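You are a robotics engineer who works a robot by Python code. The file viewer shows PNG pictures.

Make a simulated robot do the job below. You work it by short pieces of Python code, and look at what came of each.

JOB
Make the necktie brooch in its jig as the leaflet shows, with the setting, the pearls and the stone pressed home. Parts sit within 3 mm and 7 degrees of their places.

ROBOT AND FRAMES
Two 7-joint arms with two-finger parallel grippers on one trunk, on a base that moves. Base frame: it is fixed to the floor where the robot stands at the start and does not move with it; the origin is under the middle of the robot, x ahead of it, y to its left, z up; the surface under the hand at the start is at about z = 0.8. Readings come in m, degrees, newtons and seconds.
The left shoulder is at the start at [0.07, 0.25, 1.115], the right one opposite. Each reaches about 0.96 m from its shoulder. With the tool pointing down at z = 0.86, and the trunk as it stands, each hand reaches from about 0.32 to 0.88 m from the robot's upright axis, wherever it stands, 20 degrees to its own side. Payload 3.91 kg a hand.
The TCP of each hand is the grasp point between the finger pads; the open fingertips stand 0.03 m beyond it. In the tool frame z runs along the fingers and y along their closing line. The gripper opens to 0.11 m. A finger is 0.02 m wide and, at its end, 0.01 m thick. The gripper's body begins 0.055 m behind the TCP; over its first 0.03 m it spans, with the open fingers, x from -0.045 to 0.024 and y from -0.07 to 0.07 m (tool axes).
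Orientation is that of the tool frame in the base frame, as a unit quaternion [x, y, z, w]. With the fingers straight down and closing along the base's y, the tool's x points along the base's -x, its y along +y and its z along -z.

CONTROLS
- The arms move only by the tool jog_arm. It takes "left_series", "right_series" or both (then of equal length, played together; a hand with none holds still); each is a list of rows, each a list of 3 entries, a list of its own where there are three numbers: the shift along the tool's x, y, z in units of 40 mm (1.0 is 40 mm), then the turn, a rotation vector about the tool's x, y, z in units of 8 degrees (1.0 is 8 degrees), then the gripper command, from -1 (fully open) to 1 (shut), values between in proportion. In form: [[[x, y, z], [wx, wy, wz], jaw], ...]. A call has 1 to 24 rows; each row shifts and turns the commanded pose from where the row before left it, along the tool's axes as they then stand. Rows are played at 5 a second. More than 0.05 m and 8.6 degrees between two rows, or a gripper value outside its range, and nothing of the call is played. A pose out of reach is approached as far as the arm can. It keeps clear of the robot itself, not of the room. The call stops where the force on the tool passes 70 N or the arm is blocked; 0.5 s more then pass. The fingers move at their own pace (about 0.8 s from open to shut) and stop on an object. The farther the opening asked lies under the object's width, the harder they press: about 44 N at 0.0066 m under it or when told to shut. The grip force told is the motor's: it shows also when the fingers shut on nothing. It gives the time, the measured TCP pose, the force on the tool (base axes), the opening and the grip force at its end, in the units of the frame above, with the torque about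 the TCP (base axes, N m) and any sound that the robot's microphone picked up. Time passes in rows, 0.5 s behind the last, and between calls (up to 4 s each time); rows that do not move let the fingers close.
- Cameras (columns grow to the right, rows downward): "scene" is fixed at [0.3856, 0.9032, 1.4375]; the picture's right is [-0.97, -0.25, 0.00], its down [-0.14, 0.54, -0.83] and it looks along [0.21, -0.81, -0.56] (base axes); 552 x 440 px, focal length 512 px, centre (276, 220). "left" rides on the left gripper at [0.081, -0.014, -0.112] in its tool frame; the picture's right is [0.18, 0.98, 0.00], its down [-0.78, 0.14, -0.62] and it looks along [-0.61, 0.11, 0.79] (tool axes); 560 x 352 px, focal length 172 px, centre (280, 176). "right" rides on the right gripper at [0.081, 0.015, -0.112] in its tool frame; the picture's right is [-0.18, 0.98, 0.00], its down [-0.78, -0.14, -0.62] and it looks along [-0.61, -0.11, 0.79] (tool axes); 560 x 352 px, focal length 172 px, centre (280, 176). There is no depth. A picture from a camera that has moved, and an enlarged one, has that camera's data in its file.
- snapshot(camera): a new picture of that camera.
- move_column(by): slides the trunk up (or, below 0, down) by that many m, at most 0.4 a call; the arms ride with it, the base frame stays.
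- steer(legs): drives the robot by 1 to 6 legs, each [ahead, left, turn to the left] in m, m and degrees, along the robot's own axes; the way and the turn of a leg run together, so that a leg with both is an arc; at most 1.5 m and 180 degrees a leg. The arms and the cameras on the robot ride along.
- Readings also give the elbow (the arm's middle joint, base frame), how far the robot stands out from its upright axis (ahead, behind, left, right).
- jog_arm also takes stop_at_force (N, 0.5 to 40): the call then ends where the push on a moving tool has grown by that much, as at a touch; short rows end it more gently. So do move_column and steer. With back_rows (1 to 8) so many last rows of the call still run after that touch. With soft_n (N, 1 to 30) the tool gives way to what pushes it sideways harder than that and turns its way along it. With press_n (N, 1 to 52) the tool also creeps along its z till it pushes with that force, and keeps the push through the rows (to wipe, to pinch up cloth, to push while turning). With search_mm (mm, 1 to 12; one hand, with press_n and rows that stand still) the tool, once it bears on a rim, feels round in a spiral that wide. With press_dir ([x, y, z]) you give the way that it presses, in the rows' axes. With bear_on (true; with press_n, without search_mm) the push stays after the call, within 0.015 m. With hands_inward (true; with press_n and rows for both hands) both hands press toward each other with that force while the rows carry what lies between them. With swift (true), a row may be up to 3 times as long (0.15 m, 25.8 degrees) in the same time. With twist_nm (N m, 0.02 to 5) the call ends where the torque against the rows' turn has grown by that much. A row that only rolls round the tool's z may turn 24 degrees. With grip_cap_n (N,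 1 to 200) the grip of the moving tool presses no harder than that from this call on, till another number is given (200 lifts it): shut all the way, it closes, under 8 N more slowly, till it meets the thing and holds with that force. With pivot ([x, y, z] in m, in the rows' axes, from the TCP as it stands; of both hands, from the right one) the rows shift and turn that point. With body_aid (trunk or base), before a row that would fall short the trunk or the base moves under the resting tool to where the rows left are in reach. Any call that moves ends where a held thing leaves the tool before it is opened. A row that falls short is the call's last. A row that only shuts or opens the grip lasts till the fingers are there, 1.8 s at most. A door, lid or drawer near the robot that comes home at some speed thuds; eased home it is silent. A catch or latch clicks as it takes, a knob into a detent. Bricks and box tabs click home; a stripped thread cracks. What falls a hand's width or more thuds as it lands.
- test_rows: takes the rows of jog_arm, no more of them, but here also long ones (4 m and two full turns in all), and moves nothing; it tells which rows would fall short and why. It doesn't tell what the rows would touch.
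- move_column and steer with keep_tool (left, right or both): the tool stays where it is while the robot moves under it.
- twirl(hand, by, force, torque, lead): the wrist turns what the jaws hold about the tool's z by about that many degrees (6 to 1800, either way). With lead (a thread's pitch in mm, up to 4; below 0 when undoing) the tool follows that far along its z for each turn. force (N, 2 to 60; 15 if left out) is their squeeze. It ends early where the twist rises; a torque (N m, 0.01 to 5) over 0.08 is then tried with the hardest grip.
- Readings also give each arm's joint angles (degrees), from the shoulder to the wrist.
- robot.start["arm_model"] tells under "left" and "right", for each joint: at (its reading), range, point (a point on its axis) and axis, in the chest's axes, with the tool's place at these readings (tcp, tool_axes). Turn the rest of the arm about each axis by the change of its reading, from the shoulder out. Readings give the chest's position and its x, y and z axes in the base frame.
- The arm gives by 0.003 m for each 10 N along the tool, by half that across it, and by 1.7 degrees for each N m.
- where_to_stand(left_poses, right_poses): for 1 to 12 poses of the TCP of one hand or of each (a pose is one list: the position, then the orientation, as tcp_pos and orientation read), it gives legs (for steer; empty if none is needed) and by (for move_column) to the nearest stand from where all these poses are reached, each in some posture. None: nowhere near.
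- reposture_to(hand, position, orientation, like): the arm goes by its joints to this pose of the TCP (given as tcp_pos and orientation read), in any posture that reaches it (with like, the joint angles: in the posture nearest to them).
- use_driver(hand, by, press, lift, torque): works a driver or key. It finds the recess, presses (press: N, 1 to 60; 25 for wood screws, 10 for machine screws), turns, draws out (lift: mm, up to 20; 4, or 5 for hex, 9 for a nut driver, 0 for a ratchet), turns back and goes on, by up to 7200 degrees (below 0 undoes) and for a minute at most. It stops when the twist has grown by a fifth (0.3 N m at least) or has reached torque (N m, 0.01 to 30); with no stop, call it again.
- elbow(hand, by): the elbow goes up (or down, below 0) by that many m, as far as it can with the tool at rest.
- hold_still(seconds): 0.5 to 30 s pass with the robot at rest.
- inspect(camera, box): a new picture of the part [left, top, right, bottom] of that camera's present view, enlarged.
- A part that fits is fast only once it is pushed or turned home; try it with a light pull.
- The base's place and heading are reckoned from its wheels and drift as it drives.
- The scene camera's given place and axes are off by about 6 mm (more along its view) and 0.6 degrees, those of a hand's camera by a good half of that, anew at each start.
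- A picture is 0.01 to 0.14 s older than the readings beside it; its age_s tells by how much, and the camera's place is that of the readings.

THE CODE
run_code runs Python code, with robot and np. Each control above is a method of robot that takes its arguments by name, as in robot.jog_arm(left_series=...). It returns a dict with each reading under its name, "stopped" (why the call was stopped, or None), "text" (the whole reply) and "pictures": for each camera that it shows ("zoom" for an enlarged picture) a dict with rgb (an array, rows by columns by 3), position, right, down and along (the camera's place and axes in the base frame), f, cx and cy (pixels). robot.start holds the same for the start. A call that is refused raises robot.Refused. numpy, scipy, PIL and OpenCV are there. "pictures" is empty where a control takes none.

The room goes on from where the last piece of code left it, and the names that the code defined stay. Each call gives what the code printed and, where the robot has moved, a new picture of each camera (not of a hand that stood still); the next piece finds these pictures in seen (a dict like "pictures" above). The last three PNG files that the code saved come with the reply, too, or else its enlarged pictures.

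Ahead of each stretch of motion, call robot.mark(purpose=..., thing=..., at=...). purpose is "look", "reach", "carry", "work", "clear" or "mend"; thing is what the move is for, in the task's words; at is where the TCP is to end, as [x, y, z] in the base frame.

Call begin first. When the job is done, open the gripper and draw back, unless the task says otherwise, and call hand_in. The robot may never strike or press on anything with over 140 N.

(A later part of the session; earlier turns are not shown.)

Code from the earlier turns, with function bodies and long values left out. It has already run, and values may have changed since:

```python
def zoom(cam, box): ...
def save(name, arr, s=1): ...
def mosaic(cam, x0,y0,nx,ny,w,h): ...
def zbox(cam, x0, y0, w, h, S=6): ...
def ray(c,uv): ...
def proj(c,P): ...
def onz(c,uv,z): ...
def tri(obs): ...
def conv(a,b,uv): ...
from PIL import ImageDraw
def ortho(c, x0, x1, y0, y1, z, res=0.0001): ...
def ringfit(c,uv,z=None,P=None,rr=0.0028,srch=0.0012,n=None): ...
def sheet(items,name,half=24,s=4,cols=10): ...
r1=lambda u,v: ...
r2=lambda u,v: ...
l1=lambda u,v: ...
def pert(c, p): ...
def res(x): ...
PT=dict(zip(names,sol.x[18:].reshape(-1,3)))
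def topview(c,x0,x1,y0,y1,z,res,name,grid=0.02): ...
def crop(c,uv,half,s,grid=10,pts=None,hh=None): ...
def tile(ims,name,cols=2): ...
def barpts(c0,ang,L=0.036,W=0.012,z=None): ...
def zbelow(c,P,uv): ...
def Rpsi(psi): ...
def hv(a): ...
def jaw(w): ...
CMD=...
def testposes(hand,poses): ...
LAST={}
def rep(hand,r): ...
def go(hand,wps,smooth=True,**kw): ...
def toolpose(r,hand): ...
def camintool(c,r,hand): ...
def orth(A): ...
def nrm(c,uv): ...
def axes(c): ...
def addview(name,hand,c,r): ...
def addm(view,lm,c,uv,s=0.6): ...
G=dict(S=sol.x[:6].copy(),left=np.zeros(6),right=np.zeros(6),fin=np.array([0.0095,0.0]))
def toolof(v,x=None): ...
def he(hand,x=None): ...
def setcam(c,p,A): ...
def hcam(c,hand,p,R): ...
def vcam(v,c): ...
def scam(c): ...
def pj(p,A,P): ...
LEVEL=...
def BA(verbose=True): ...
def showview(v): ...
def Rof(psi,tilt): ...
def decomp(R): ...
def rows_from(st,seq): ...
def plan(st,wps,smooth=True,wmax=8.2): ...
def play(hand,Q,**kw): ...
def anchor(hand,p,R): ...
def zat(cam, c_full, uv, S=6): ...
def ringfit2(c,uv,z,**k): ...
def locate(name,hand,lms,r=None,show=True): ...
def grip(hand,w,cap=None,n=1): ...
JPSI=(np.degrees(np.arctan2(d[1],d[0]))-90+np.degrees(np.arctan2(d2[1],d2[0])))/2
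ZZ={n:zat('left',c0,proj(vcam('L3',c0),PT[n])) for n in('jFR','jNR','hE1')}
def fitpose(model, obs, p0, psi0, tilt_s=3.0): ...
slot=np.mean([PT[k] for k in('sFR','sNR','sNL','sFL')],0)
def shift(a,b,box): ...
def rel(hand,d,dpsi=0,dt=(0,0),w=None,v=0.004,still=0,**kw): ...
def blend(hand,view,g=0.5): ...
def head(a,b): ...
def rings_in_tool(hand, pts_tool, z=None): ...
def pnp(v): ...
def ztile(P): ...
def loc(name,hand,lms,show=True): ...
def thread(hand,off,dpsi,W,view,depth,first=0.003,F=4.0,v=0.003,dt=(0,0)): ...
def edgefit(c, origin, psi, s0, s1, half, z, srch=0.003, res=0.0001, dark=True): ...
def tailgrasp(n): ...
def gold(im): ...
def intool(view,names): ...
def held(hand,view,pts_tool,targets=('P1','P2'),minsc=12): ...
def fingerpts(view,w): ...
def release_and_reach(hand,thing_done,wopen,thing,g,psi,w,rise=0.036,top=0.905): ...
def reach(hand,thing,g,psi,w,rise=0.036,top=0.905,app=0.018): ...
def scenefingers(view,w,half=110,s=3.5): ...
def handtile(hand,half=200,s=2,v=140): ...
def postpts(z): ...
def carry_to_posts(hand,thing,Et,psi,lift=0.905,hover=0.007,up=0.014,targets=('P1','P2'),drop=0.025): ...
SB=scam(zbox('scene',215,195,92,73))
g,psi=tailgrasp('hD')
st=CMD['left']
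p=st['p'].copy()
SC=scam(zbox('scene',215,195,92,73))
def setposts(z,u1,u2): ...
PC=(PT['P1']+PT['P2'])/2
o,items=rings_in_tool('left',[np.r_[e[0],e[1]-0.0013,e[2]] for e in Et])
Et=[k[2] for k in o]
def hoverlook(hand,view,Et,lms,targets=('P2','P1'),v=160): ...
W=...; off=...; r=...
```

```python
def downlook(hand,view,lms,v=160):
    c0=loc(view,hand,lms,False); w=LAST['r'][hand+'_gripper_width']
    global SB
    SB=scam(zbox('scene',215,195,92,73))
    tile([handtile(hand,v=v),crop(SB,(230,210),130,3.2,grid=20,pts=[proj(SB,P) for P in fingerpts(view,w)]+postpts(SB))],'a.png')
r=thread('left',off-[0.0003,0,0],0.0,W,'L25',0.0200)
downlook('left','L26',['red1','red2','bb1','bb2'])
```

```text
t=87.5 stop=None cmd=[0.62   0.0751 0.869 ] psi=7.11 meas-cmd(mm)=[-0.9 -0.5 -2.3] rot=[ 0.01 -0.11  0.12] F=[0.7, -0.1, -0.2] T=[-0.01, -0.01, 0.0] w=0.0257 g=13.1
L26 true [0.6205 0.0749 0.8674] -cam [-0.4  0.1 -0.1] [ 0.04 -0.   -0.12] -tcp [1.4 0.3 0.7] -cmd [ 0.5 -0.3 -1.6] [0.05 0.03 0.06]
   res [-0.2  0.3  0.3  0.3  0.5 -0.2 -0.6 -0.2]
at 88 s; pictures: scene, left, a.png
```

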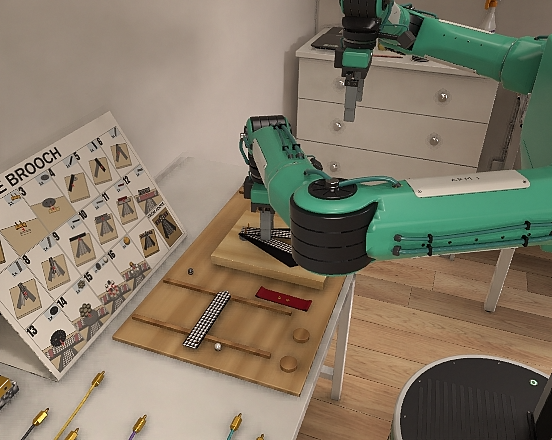

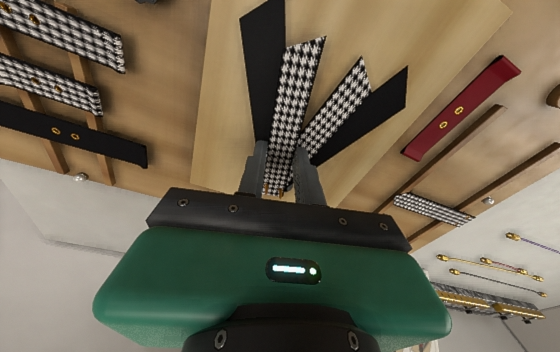

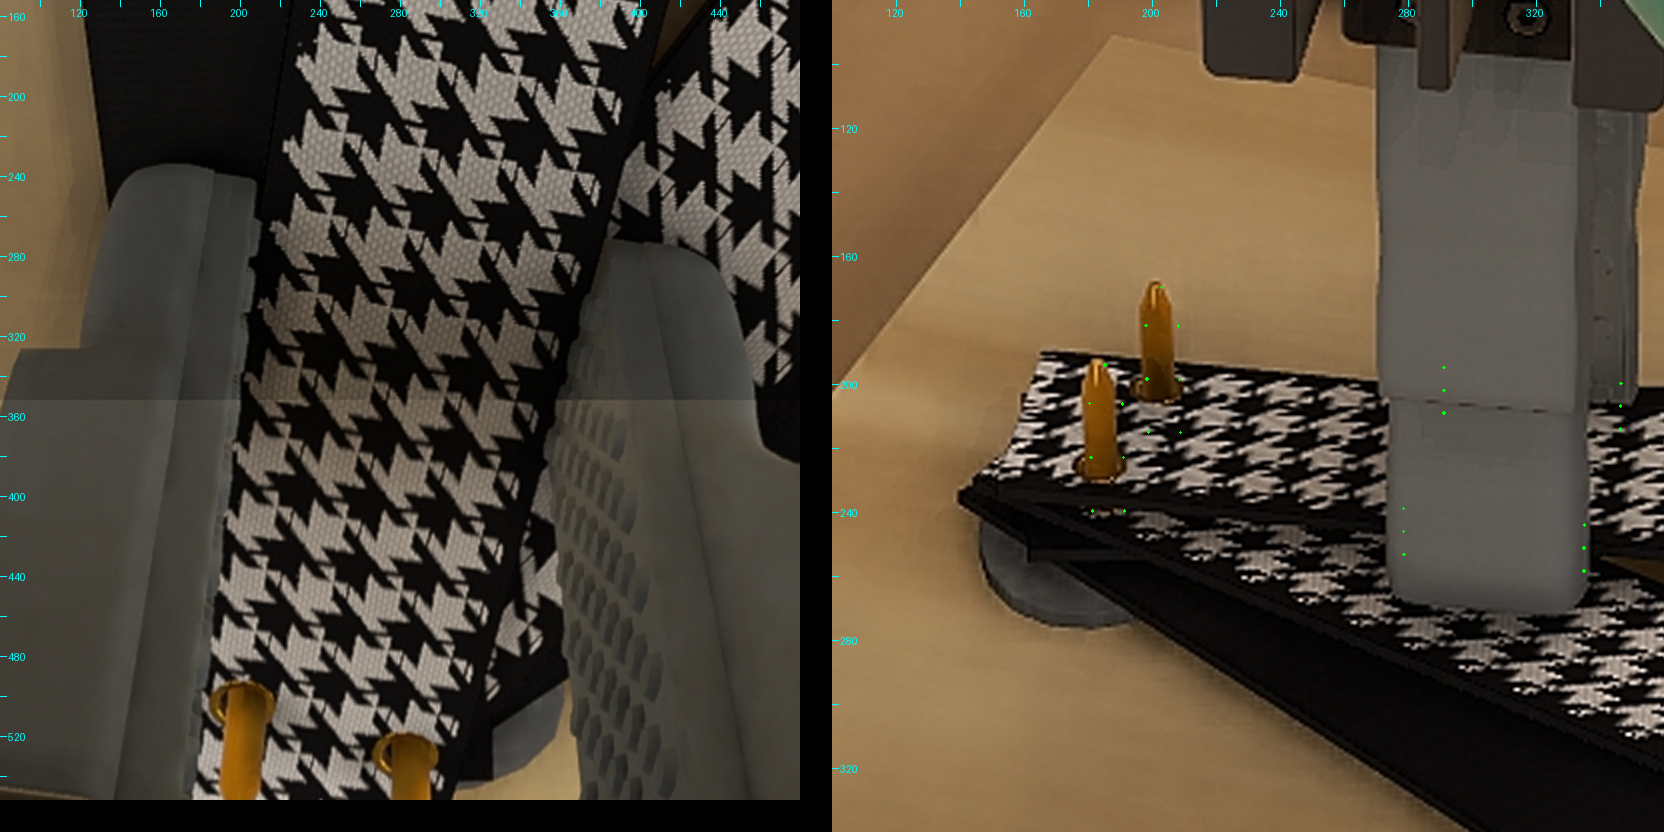

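```python
def release(hand,thing,w):
    global SC
    p=CMD[hand]['p']
    robot.mark(purpose='clear',thing=thing,at=[float(p[0]),float(p[1]),float(p[2]+0.036)])
    r=grip(hand,w); SC=scam(zbox('scene',215,195,92,73)); return r
def postcrop(): return crop(SC,proj(SC,PC-[0,0,0.008]),60,6,pts=postpts(SC))
blend('left','L26',0.5)
g,psi=tailgrasp('hC')
release('left','right houndstooth tail',0.035)
r=reach('left','middle tail',g,psi,0.038)
c0=loc('L27','left',['hC1','hC2','red1','red2'])
print(intool('L27',['hC1','hC2']))
tile([postcrop(),scenefingers('L27',r['left_gripper_width'])],'a.png')
```

```text
t=88.2 stop=None cmd=[0.6202 0.075  0.8682] psi=7.14 meas-cmd(mm)=[-1.4  0.1 -1.4] rot=[0.   0.   0.09] F=[0.0, -0.5, 0.2] T=[0.01, 0.03, -0.01] w=0.0348 g=0.1
{'left_mean force': [-0.17, 0.18, 0.63], 'right_mean force': [0.12, -0.17, -0.18]}
t=92.3 stop=None cmd=[0.6566 0.3357 0.8454] psi=85.05 meas-cmd(mm)=[-0.7 -1.4 -1.3] rot=[-0.1  -0.4   0.01] F=[0.1, -0.2, 0.2] T=[-0.01, -0.02, -0.02] w=0.0397 g=0.0
L27 true [0.6564 0.3362 0.8452] -cam [-0.7 -0.8 -0.1] [-0.   0.  -0.1] -tcp [0.5 1.9 1.1] -cmd [-0.2  0.5 -0.2] [-0.32 -0.26  0.04]
   res [-0.6 -0.1  0.  -0.3  0.5 -0.2 -0.2  0.6]
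[array([-0.0417, -0.0082,  0.0267]), array([-0.0417,  0.0078,  0.0268])]
at 92 s; pictures: scene, left, sheet.png, a.png
```

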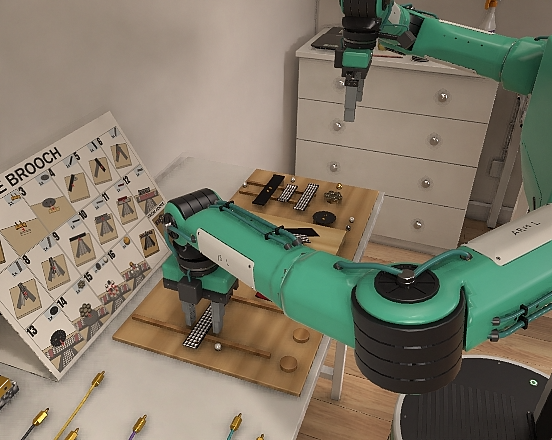

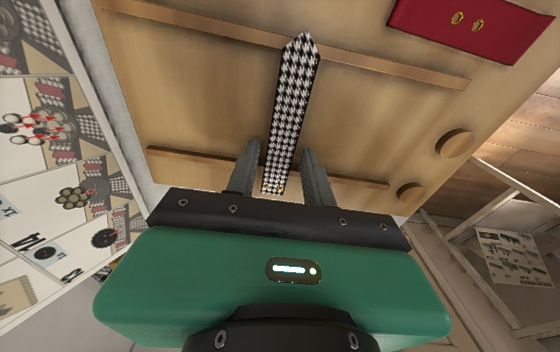

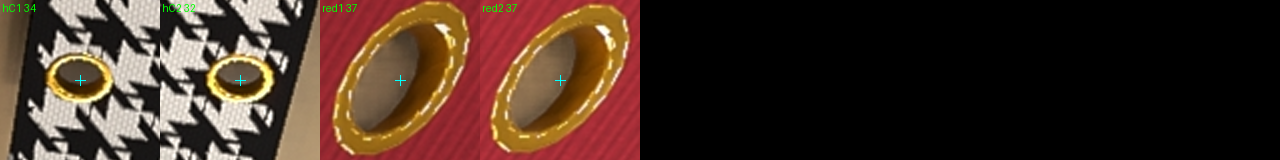

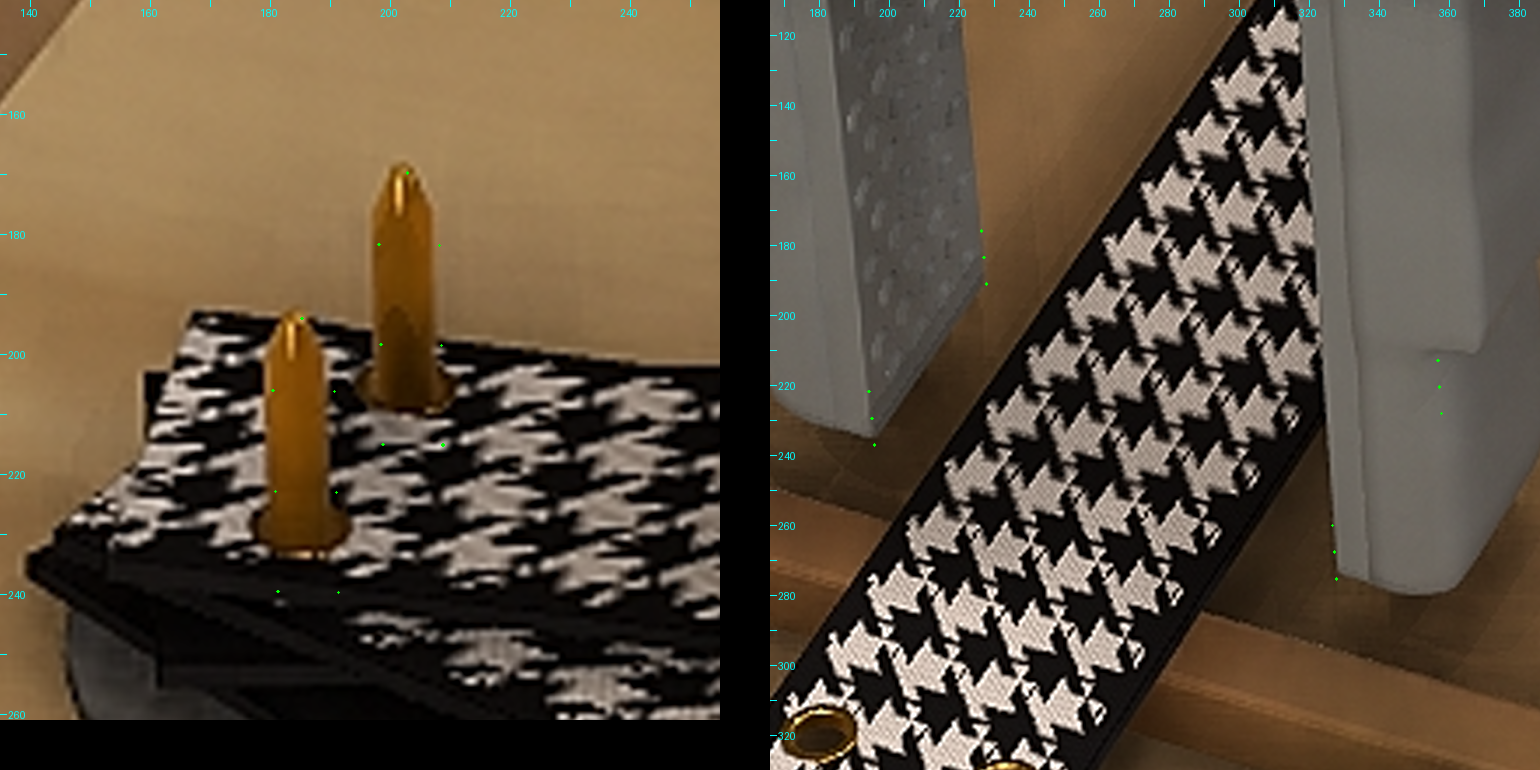

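```python
setposts(SC,(183.8,193.6),(202,168.9)); PC=(PT['P1']+PT['P2'])/2
Et=intool('L27',['hC1','hC2'])
r=grip('left',0.0,16)
o,items=rings_in_tool('left',Et); Et=[k[2] for k in o]; print(Et,[k[3] for k in o])
blend('left','L27',0.3)
if abs(r['left_gripper_width']-0.026)<0.003:
    r=carry_to_posts('left','middle tail',Et,JPSI)
    off,dpsi,W=hoverlook('left','L28',Et,['red1','red2','ro1','ro2','bb1','bb2'])
```

```text
post shift [ 0.54 -0.29 -0.  ] from slot [ 0.37 -0.34 24.72] hdg 85.24954674807562
t=93.9 stop=None cmd=[0.6566 0.3357 0.8454] psi=85.05 meas-cmd(mm)=[-0.4 -0.2  0.2] rot=[0.09 0.24 0.17] F=[0.0, 0.4, -0.1] T=[0.0, 0.02, 0.0] w=0.0258 g=12.9
{'left_mean force': [-0.14, 0.16, 0.13], 'right_mean force': [-0.09, -0.06, -0.13]}
[array([-0.0409, -0.0079,  0.0267]), array([-0.0407,  0.0081,  0.0268])] [np.float32(35.731464), np.float32(33.459965)]
t=97.8 stop=None cmd=[0.6211 0.0839 0.8889] psi=-4.89 meas-cmd(mm)=[-1.4 -0.6 -0.1] rot=[-0.11  0.    0.08] F=[-0.4, -0.4, -0.3] T=[0.0, 0.02, -0.03] w=0.0258 g=13.2
ro1 out of view
ro2 out of view
L28 true [0.6205 0.0835 0.8887] -cam [-1.   0.6 -0.5] [ 0.05  0.03 -0.05] -tcp [ 0.8  0.2 -0.1] -cmd [-0.6 -0.4 -0.2] [-0.15 -0.2   0.03]
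   res [-0.9  0.5  0.9 -0.2  0.5 -0.1 -0.5 -0.3]
  tri tool [-40.8   -7.89  26.66] e 0.3 sc 34 21 True
  tri tool [-40.83   8.12  26.66] e 0.5 sc 35 26 True
  P2 [-0.53 -0.48  7.12]
  P1 [-0.39 -0.48  7.09]
offset mm [-0.46 -0.48  7.1 ] dpsi -0.49 len 16.01 tool yaw -4.87
at 98 s; pictures: scene, left, sheet.png, sheet2.png, a.png
```

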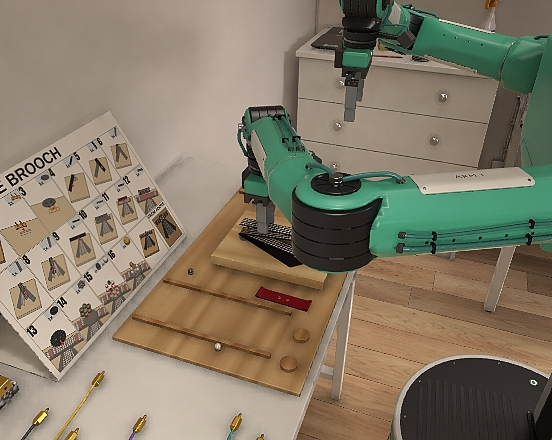

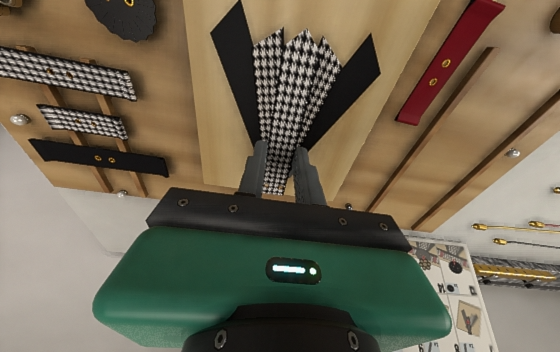

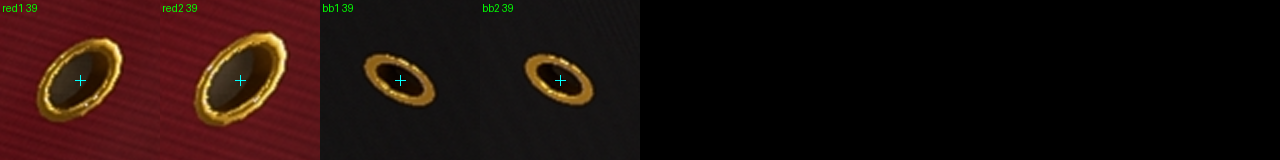

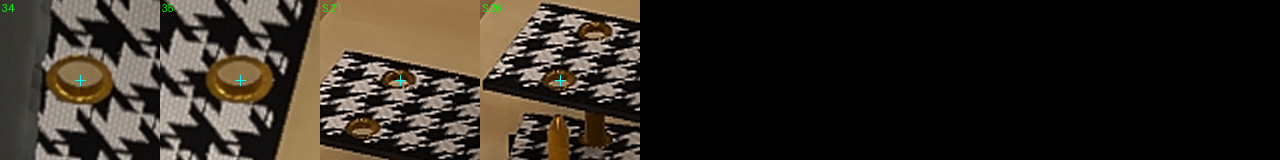

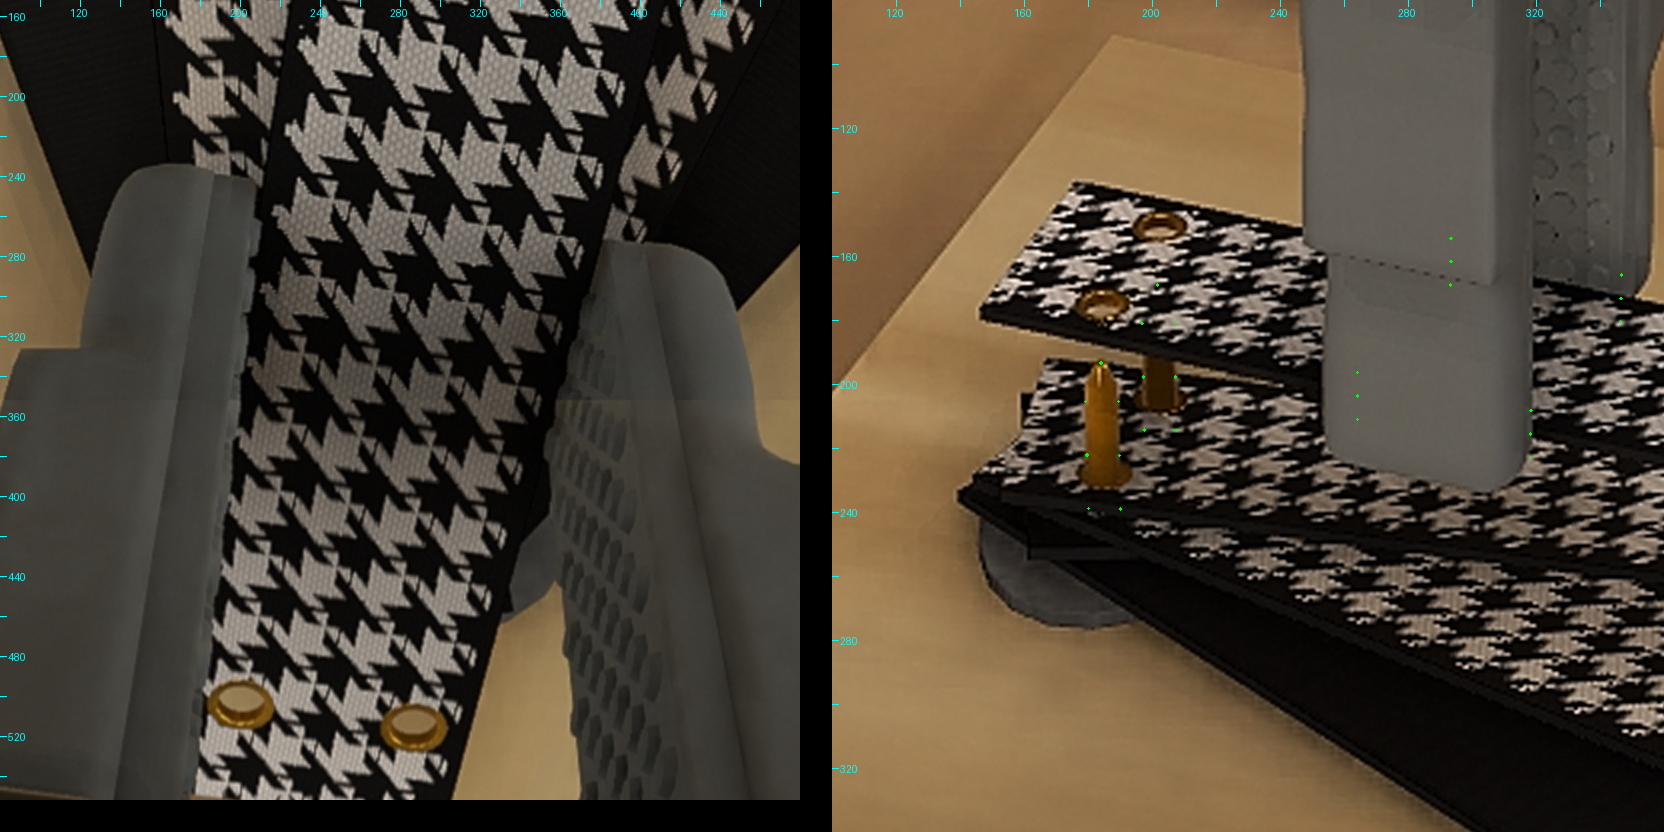

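```python
r=thread('left',off+[0.0002,-0.0002,0],0.0,W,'L28',0.0188)
downlook('left','L29',['red1','red2','bb1','bb2'])
```

```text
t=99.6 stop=None cmd=[0.6214 0.0846 0.8701] psi=-4.89 meas-cmd(mm)=[-0.2  0.2  1.3] rot=[-0.11  0.    0.08] F=[0.3, 0.1, -0.6] T=[0.01, 0.0, -0.03] w=0.0258 g=13.3
L29 true [0.6221 0.0842 0.8701] -cam [-0.   0.1  0.4] [ 0.01 -0.   -0.04] -tcp [ 0.9 -0.6 -1.3] -cmd [ 0.7 -0.3  0. ] [-0.11  0.04  0.09]
   res [-0.5  0.1  0.4  0.1  0.1 -0.3 -0.   0.1]
at 100 s; pictures: scene, left, a.png
```

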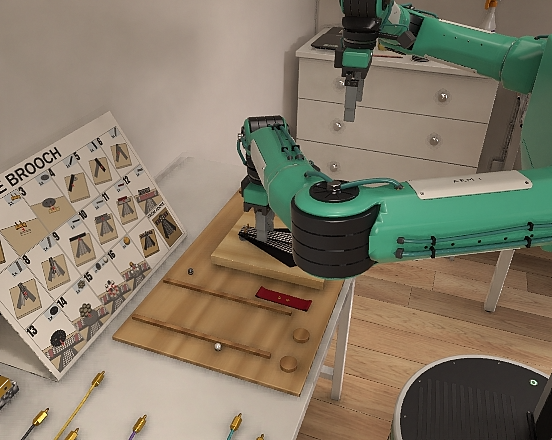

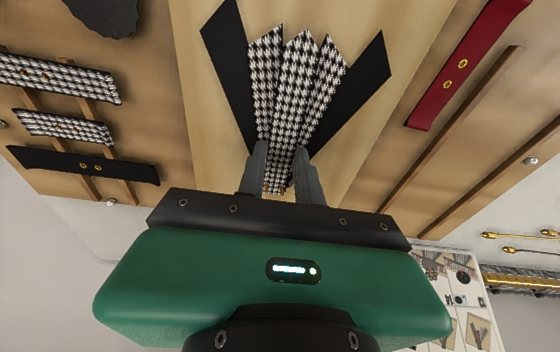

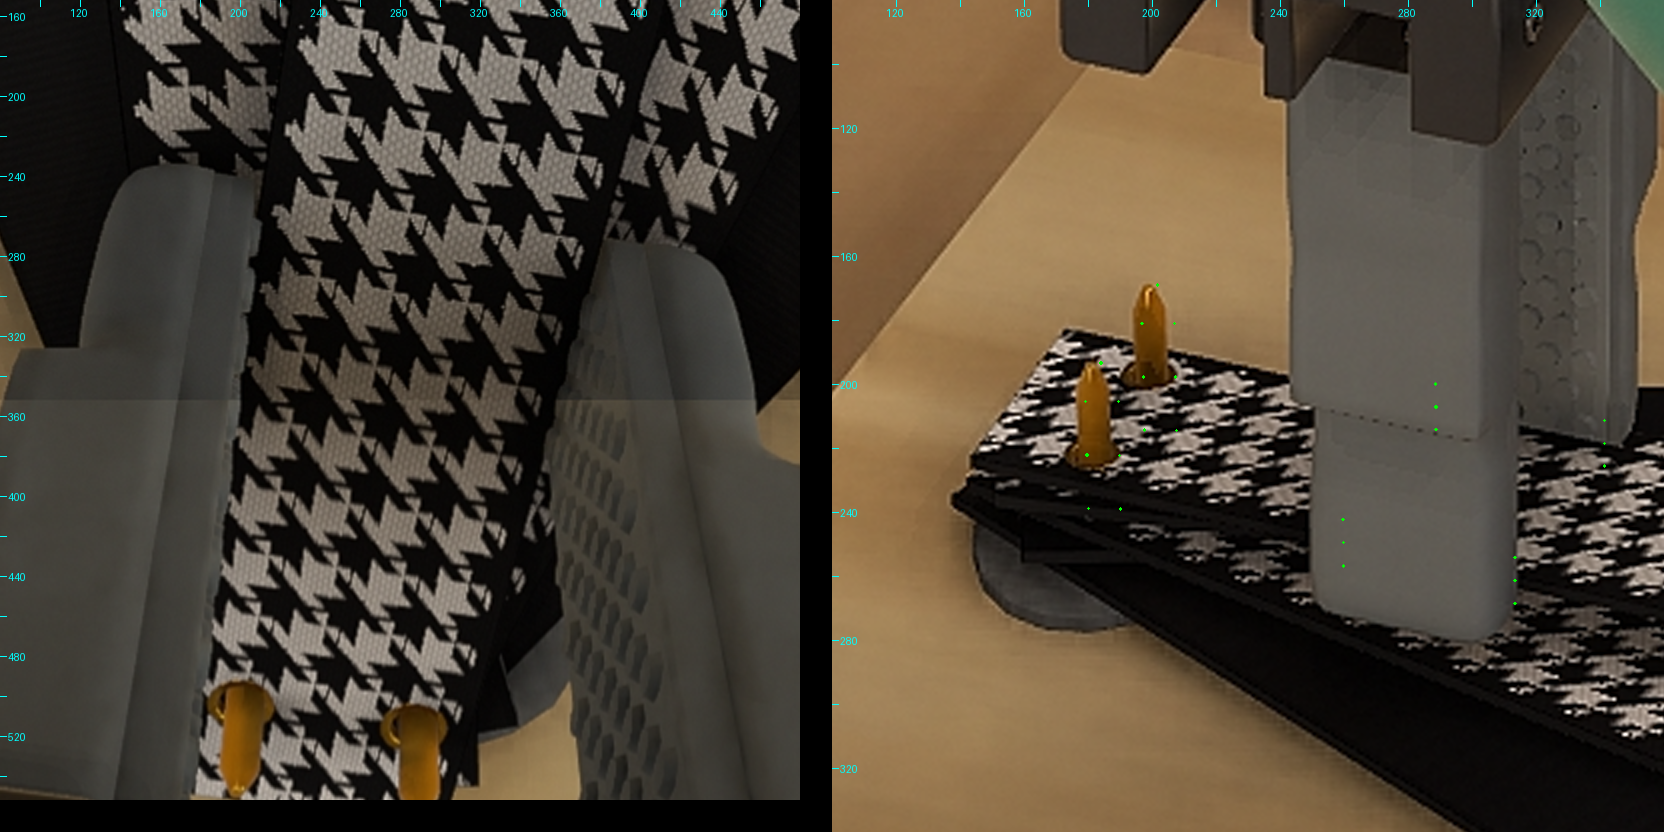

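```python
blend('left','L29',0.4)
release('left','middle tail',0.035)
p=CMD['left']['p'].copy(); park=np.array([0.485,0.27,0.915])
robot.mark(purpose='clear',thing='middle tail',at=park.tolist())
r=go('left',[(p+[0,0,0.022],None,None,0.012),(p+[-0.012,0.015,0.045],None,None,0.025),(park,-7,0.04,0.034)])
SD=scam(zbox('scene',205,205,138,73))
im=topview(SD,0.48,0.72,-0.02,0.19,0.8350,0.0002,None,0.02)
tile([im,crop(SD,proj(SD,PC-[0,0,0.008]),80,6,pts=postpts(SD))],'a.png')
```

```text
t=100.2 stop=None cmd=[0.6217 0.0844 0.8701] psi=-4.86 meas-cmd(mm)=[-0.7  0.9  1.4] rot=[-0.11  0.12  0.04] F=[-0.1, 0.1, -1.2] T=[0.01, 0.02, -0.01] w=0.0346 g=0.1
{'left_mean force': [-0.2, -0.15, 0.0], 'right_mean force': [-0.14, 0.16, -0.33]}
t=103.1 stop=None cmd=[0.485 0.27  0.915] psi=-7.00 meas-cmd(mm)=[-0.7  1.   1.3] rot=[ 0.34 -0.14  0.35] F=[-0.6, -0.2, -0.4] T=[0.01, 0.01, -0.01] w=0.0397 g=0.1
at 103 s; pictures: scene, left
```

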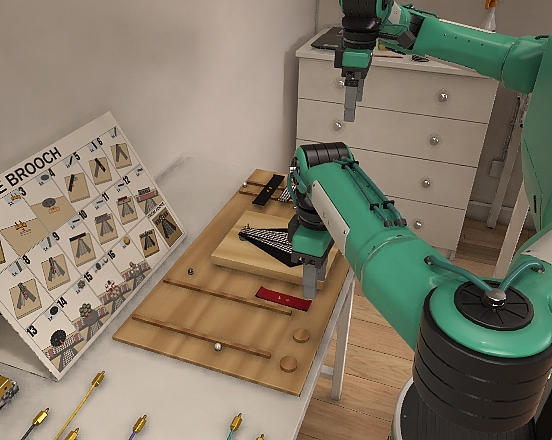

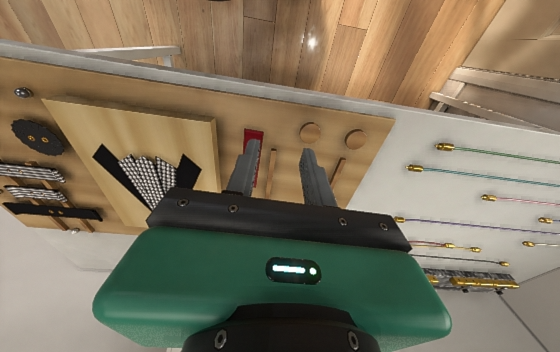

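View /workdir/runs/start0/a.png

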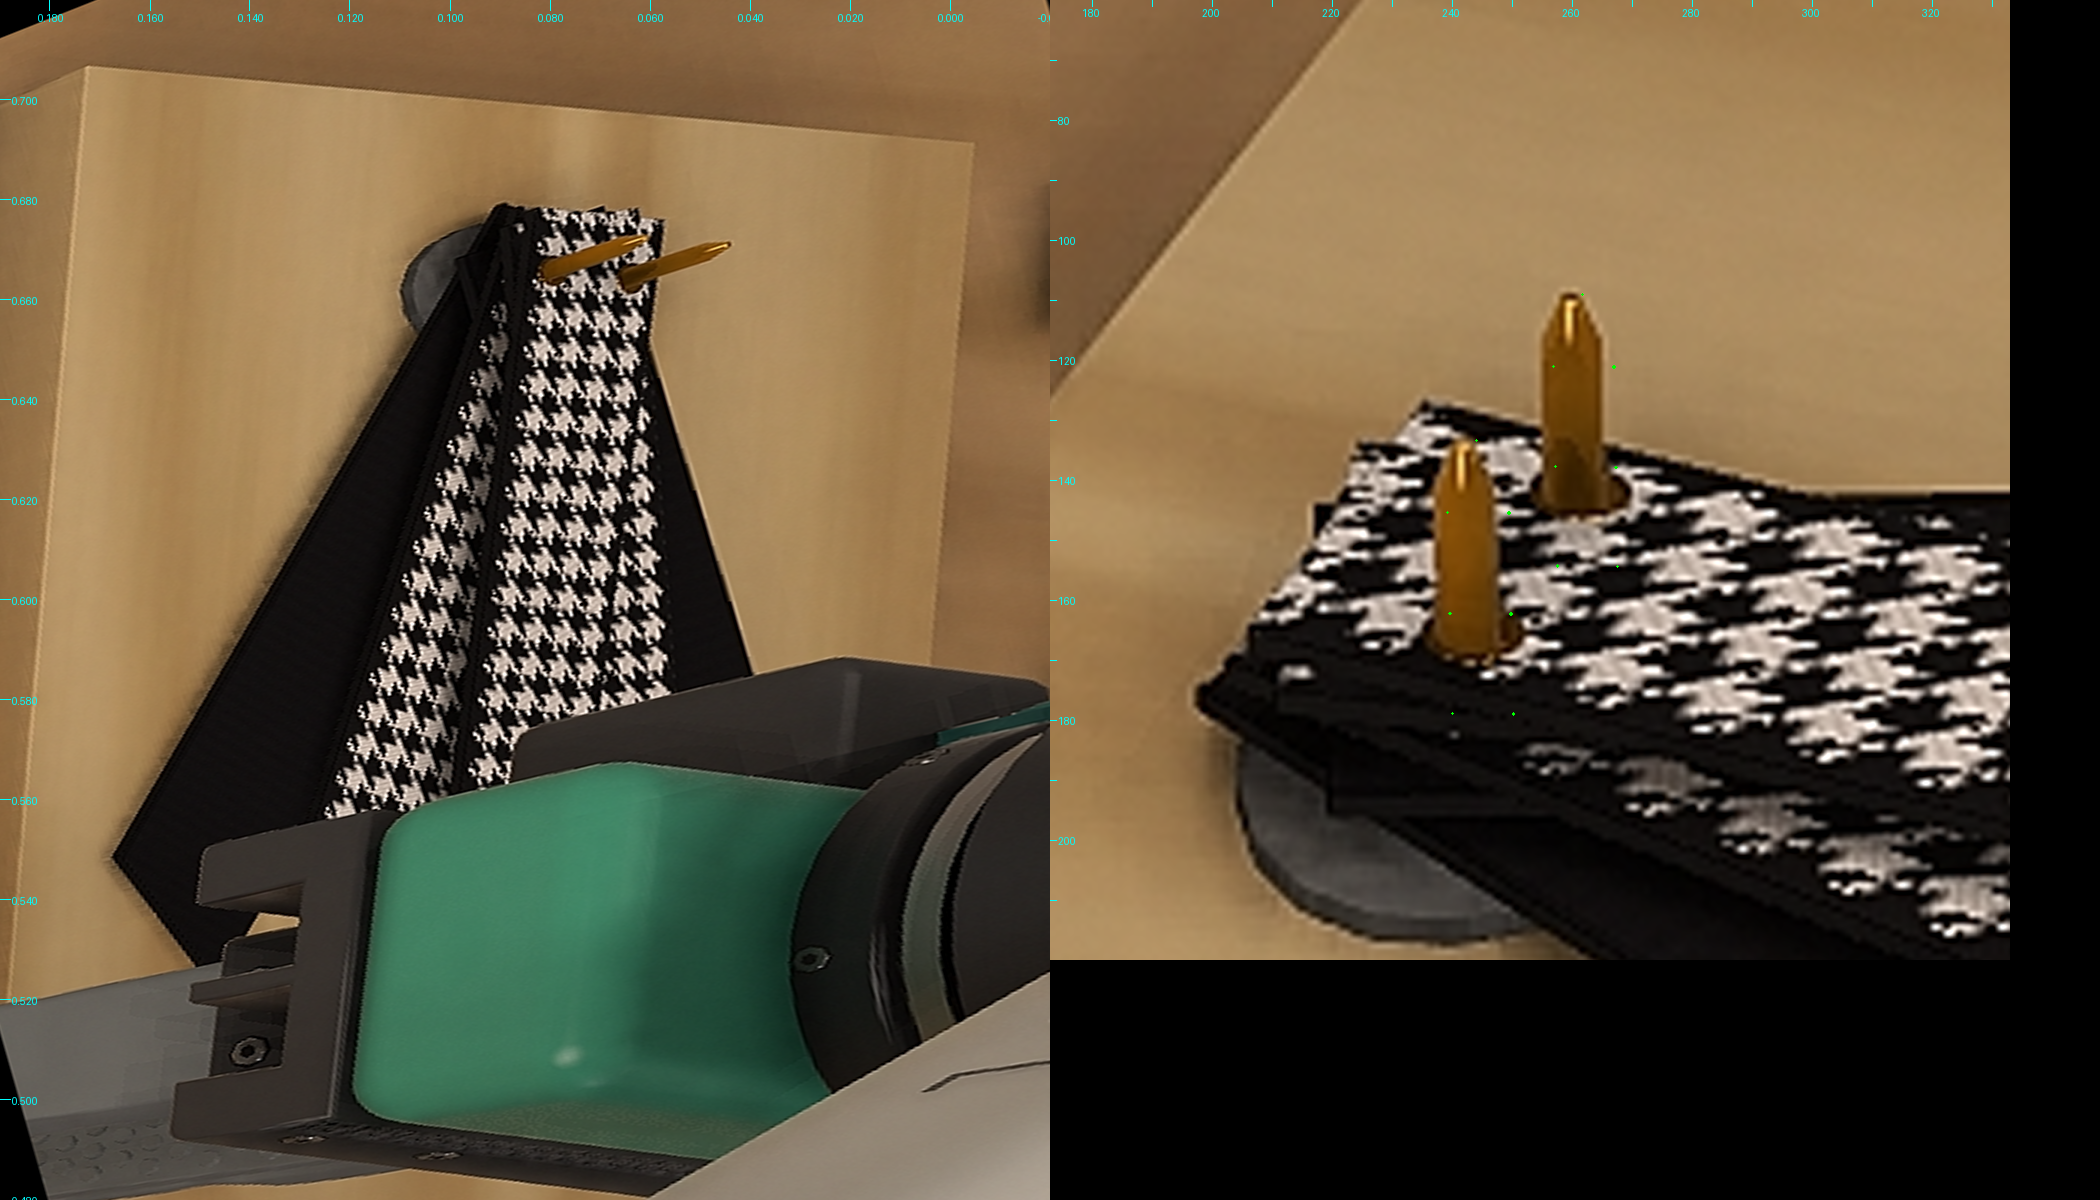

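```python
setposts(SD,(242,133.8),(259.8,109.5)); PC=(PT['P1']+PT['P2'])/2
# old views of parts that have moved since stay valid for their time; drop later, unreliable fits
CMD['right']['p']=np.array(r['right_tcp_pos'])
g=(PT['bb1']+PT['bb2'])/2+np.array([-0.0004,0,0.03-0.0028]); print(g)
robot.mark(purpose='reach',thing='black bow',at=g.tolist())
r=go('right',[(g+[-0.01,0,0.07],-94,0.04,0.03),(g+[0,0,0.018],-94.95,0.04,0.016)])
c0=locate('R1','right',['bb1','bb2','sb1','sb2','lb1','lb2','ro1','ro2'])
pnp('R1')
tile([handtile('right'),scenefingers('R1',r['right_gripper_width'])],'a.png')
```

```text
post shift [0.58 0.43 0.  ] from slot [ 0.96  0.09 24.72] hdg 85.39365105171827
[ 0.675  -0.1361  0.8455]
t=107.5 stop=None cmd=[ 0.675  -0.1361  0.8635] psi=-94.95 meas-cmd(mm)=[-0.2 -1.5  2. ] rot=[ 0.01  0.16 -0.24] F=[-0.1, 0.3, -0.4] T=[0.03, 0.01, -0.01] w=0.0402 g=0.1
R1 true [ 0.6748 -0.1376  0.865 ] -cam [ 0.7 -0.1  0.1] [ 0.05  0.01 -0.01] -tcp [-0.   0.  -0.5] -cmd [-0.3 -1.5  1.5] [ 0.11  0.31 -0.21]
   res [-0.7  1.  -0.7  1.5 -0.2 -0.5  1.7 -1.4  0.7 -0.7  2.4 -1.6 -1.   0.2 -0.4  0.8]
at 108 s; pictures: scene, right, sheet.png, a.png
```

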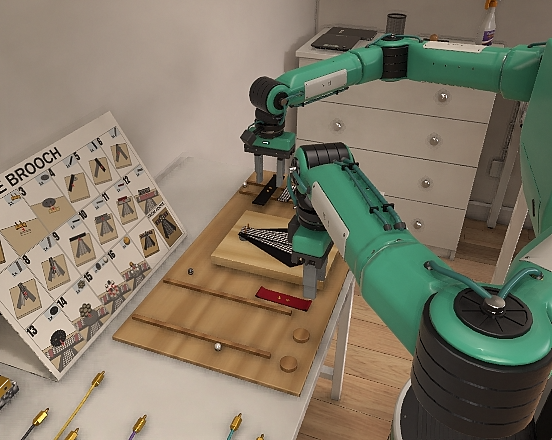

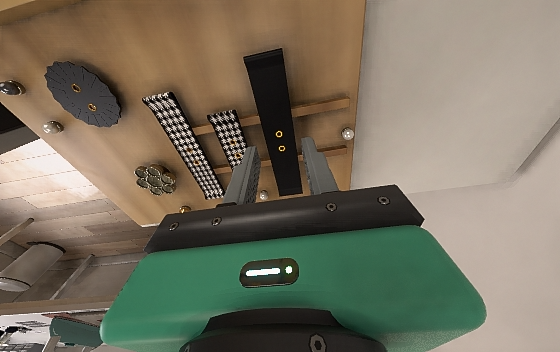

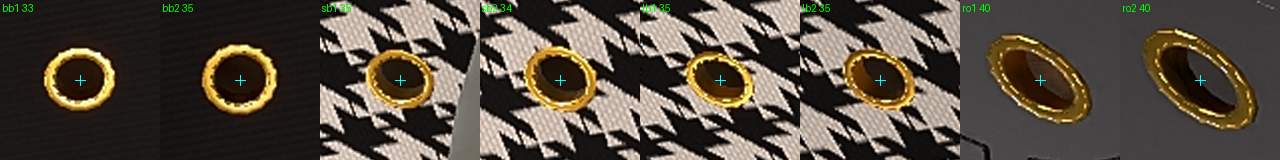

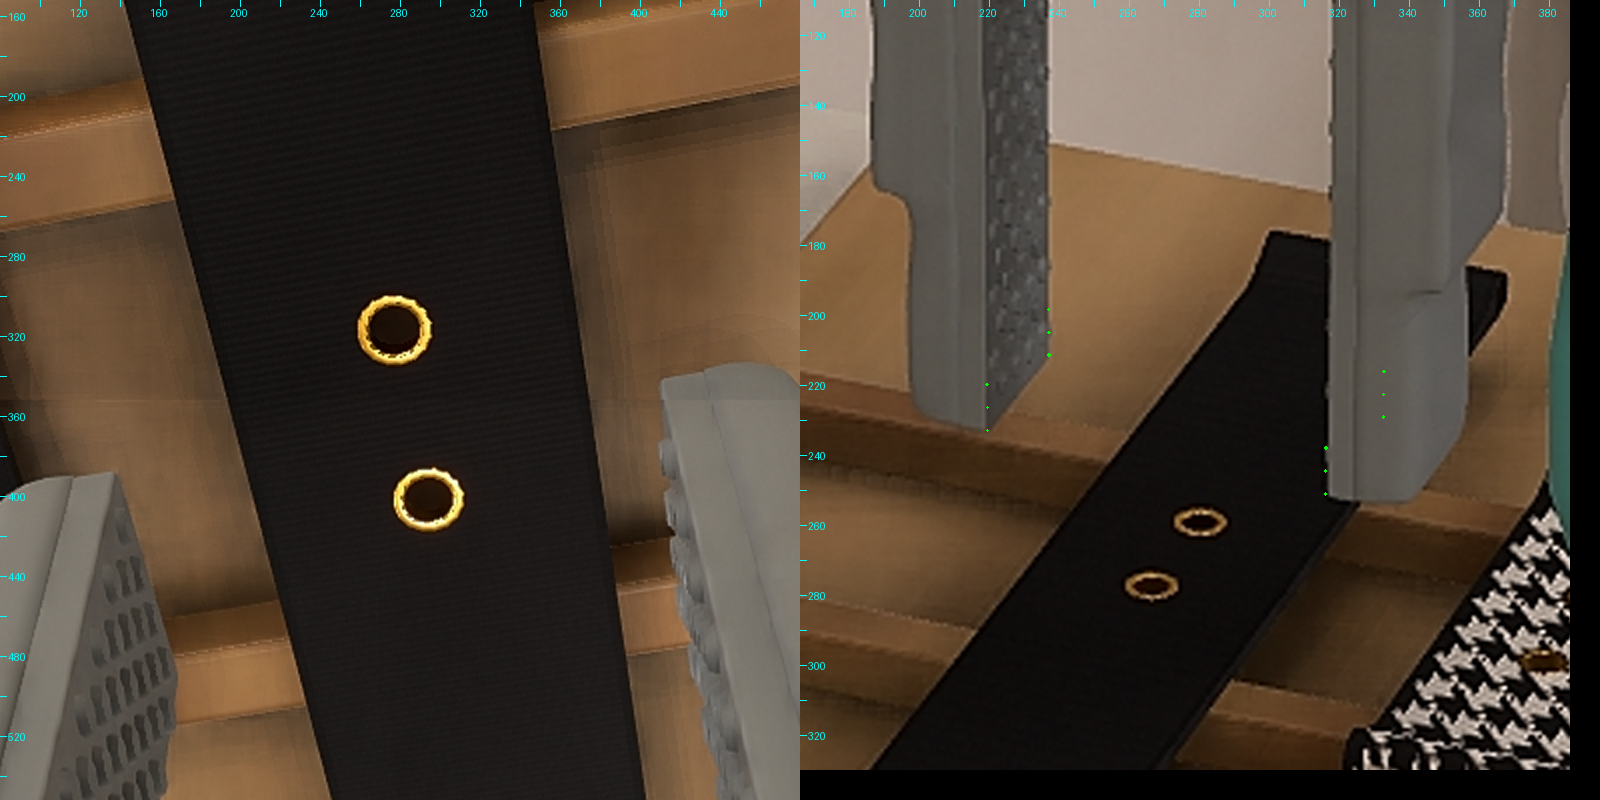

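```python
LEVEL[:]=[l for l in LEVEL if l[0][0]!='P1']
import time; t0=time.time(); BA(False); print(time.time()-t0)
for k in('S','left','right'): print(k,np.round(G[k][:3]*1000,2),np.round(np.degrees(G[k][3:]),2))
slot=np.mean([PT[k] for k in('sFR','sNR','sNL','sFL')],0); print('slot',slot)
d=PT['jFL']+PT['jNL']-PT['jFR']-PT['jNR']; d2=PT['jFL']+PT['jFR']-PT['jNL']-PT['jNR']
JPSI=(np.degrees(np.arctan2(d[1],d[0]))-90+np.degrees(np.arctan2(d2[1],d2[0])))/2; print(JPSI)
ZT=slot[2]+0.0247
def setposts(z,u1,u2):
    z=scam(z); a=onz(z,u1,ZT); b=onz(z,u2,ZT); m=(a+b)/2
    print('posts from slot',np.round((m-slot)*1000,2),'hdg',np.degrees(np.arctan2(*(a-b)[[1,0]])))
    PT['P1']=m+0.008*hv(JPSI+90.2); PT['P2']=m-0.008*hv(JPSI+90.2)
    global PC; PC=m
setposts(SD,(242,133.8),(259.8,109.5))
for k in('bb','lb','sb','red','ro'): print(k,(PT[k+'1']+PT[k+'2'])/2,round(head(k+'1',k+'2'),2))
showview('R1')
blend('right','R1',0.7)
g=(PT['bb1']+PT['bb2'])/2+np.array([-0.0003,0,0.03-0.0028])
r=go('right',[(g,-94.95,0.04,0.007)])
c0=loc('R2','right',['bb1','bb2','lb1','lb2','ro1','ro2'],False)
print(intool('R2',['bb1','bb2']))
tile([handtile('right'),scenefingers('R2',r['right_gripper_width'])],'a.png')
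```

```text
1.7599363327026367
S [ -0.3    1.19 -12.31] [ 0.48 -0.04 -0.9 ]
left [ 1.95 -1.59 -2.24] [ 0.02  0.12 -0.16]
right [-0.97 -0.99 -0.26] [-0.2   0.13  0.05]
slot [0.6616 0.0812 0.8303]
-4.807003022175519
posts from slot [ 0.58 -0.04 24.7 ] hdg 85.42183443931064
bb [ 0.6753 -0.1359  0.8182] -94.89
lb [ 0.5796 -0.1277  0.8182] -95.11
sb [ 0.6275 -0.1317  0.8182] -95.15
red [0.545  0.2301 0.8107] -7.25
ro [ 0.522  -0.0506  0.8183] -94.86
R1 true [ 0.6745 -0.1375  0.8649] -cam [ 0.4 -0.  -0. ] [ 0.03 -0.07 -0.02] -tcp [-0.3  0.1 -0.6] -cmd [-0.5 -1.5  1.4] [ 0.09  0.23 -0.22]
t=109.0 stop=None cmd=[ 0.675  -0.1359  0.8454] psi=-94.95 meas-cmd(mm)=[ 0.3 -0.6 -0.4] rot=[ 0.09  0.24 -0.16] F=[0.5, -0.4, 0.3] T=[-0.01, 0.0, -0.03] w=0.0402 g=0.1
R2 true [ 0.6754 -0.1364  0.8452] -cam [ 1.5  0.5 -0.3] [ 0.04 -0.02 -0.07] -tcp [0.1 0.1 0.2] -cmd [ 0.3 -0.5 -0.2] [-0.02  0.25 -0.19]
   res [-0.2  0.3 -0.   1.3  0.2 -0.8  0.8 -0.9  0.  -0.3 -0.5  0.3]
[array([-0.0075,  0.0001,  0.027 ]), array([0.0085, 0.    , 0.027 ])]
at 109 s; pictures: scene, right, a.png
```

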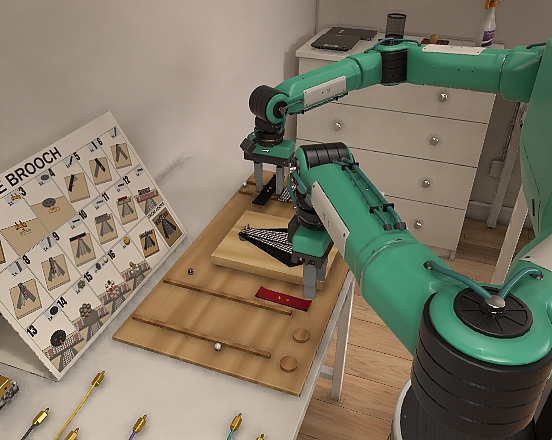

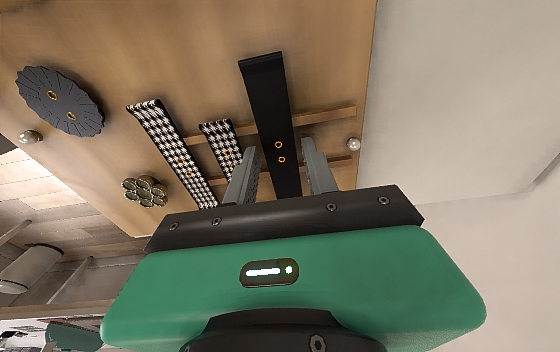

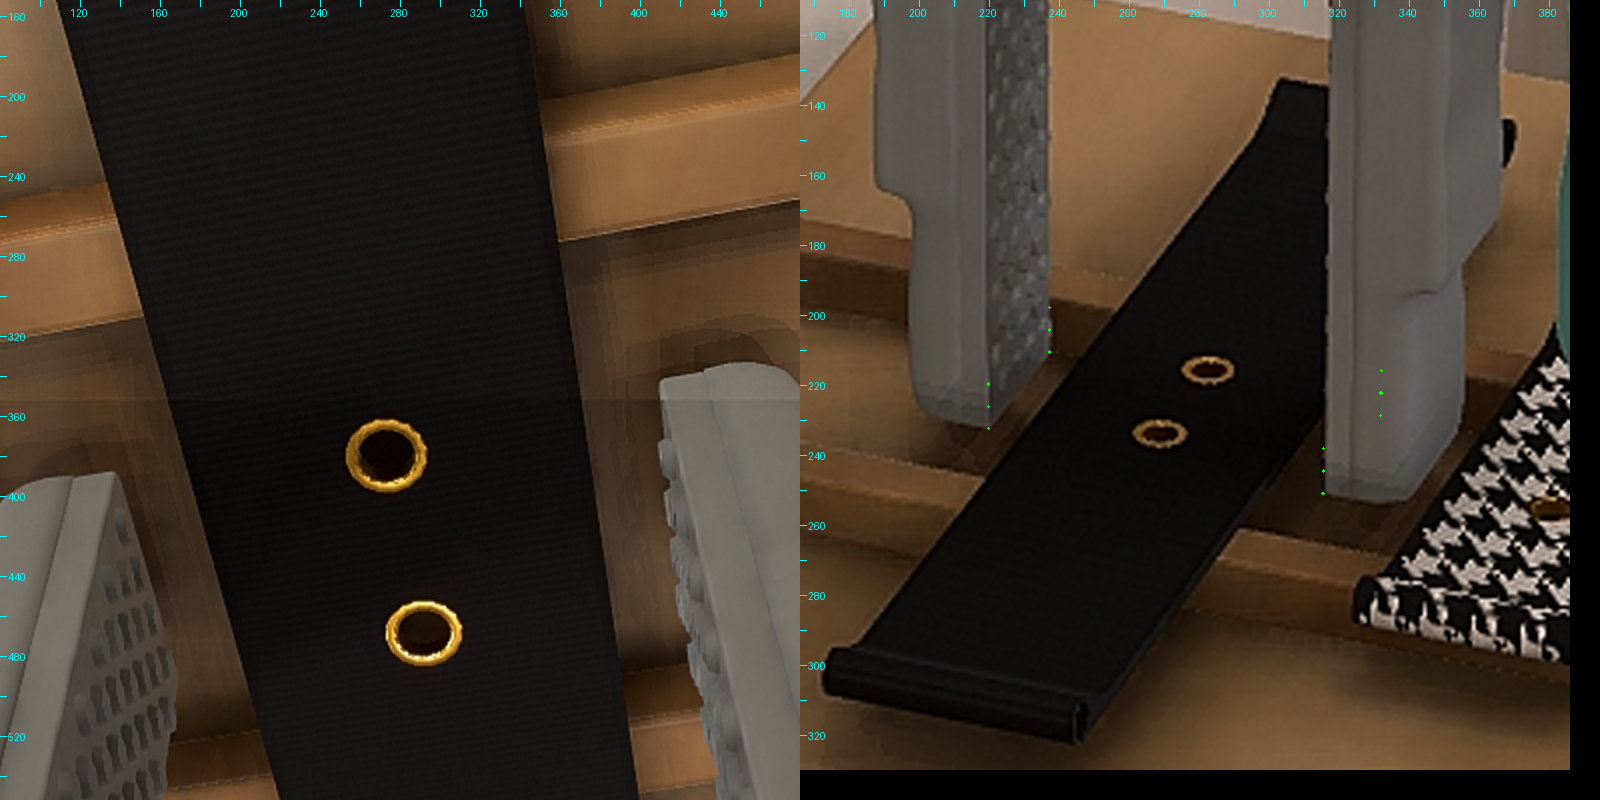

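```python
def cornerzooms(hand,view,names,half=25,s=8):
    global ZZ
    c0=robot.snapshot(camera=hand)['pictures'][hand]; ZZ={}; ims=[]
    for n in names:
        uv=proj(vcam(view,c0),PT[n])
        if not(3<uv[0]<557 and 3<uv[1]<349): print(n,'out'); continue
        z=ZZ[n]=zat(hand,c0,uv); u=proj(vcam(view,z),PT[n]); im=crop(z,u,half,s,pts=[u],grid=5); ImageDraw.Draw(im).text((20,im.height-15),f'{n} {u[0]:.1f} {u[1]:.1f}',fill=(0,255,0)); ims.append(im)
    tile(ims,'corners.png',4)
Et=intool('R2',['bb1','bb2'])
r=grip('right',0.0,16)
o,items=rings_in_tool('right',Et); Et=[k[2] for k in o]; print(Et,[k[3] for k in o])
blend('right','R2',0.3)
if abs(r['right_gripper_width']-0.03)<0.003:
    r=carry_to_posts('right','black bow',Et,JPSI-90,drop=0.017)
    off,dpsi,W=hoverlook('right','R3',Et,['ro2','red1'],v=140)
    cornerzooms('right','R3',['jFL','jFR','jNL','jNR'])
```

```text
t=110.4 stop=None cmd=[ 0.675  -0.1359  0.8454] psi=-94.95 meas-cmd(mm)=[-1.  -0.3  0.6] rot=[-0.08  0.08  0.17] F=[-0.5, 0.5, 2.6] T=[0.03, 0.02, 0.02] w=0.029 g=13.0
{'left_mean force': [0.01, 0.03, 0.08], 'right_mean force': [0.08, -0.13, 0.29]}
[array([-0.0077,  0.0001,  0.027 ]), array([0.0083, 0.0001, 0.027 ])] [np.float32(33.239002), np.float32(34.16539)]
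t=113.5 stop=None cmd=[0.662  0.0808 0.889 ] psi=-94.81 meas-cmd(mm)=[-0.4 -0.4  0.3] rot=[-0.1  -0.4  -0.14] F=[-0.3, 0.3, -0.5] T=[-0.01, 0.04, 0.0] w=0.029 g=12.5
red1 out of view
R3 true [0.6615 0.0799 0.8894] -cam [ 0.1  0.9 -0.2] [ 0.   -0.01 -0.  ] -tcp [-0.1 -0.5  0.1] -cmd [-0.5 -0.9  0.4] [-0.13 -0.31 -0.12]
   res []
  tri tool [-9.01 -0.23 28.9 ] e 0.9 sc 35 36 True
  tri tool [ 7.24 -0.24 28.77] e 1.2 sc 35 36 True
  P2 [-0.82 -2.28  5.5 ]
  P1 [-0.72 -2.04  5.6 ]
offset mm [-0.77 -2.16  5.55] dpsi -0.3 len 16.25 tool yaw -94.93
at 114 s; pictures: scene, right, sheet2.png, a.png, corners.png
```

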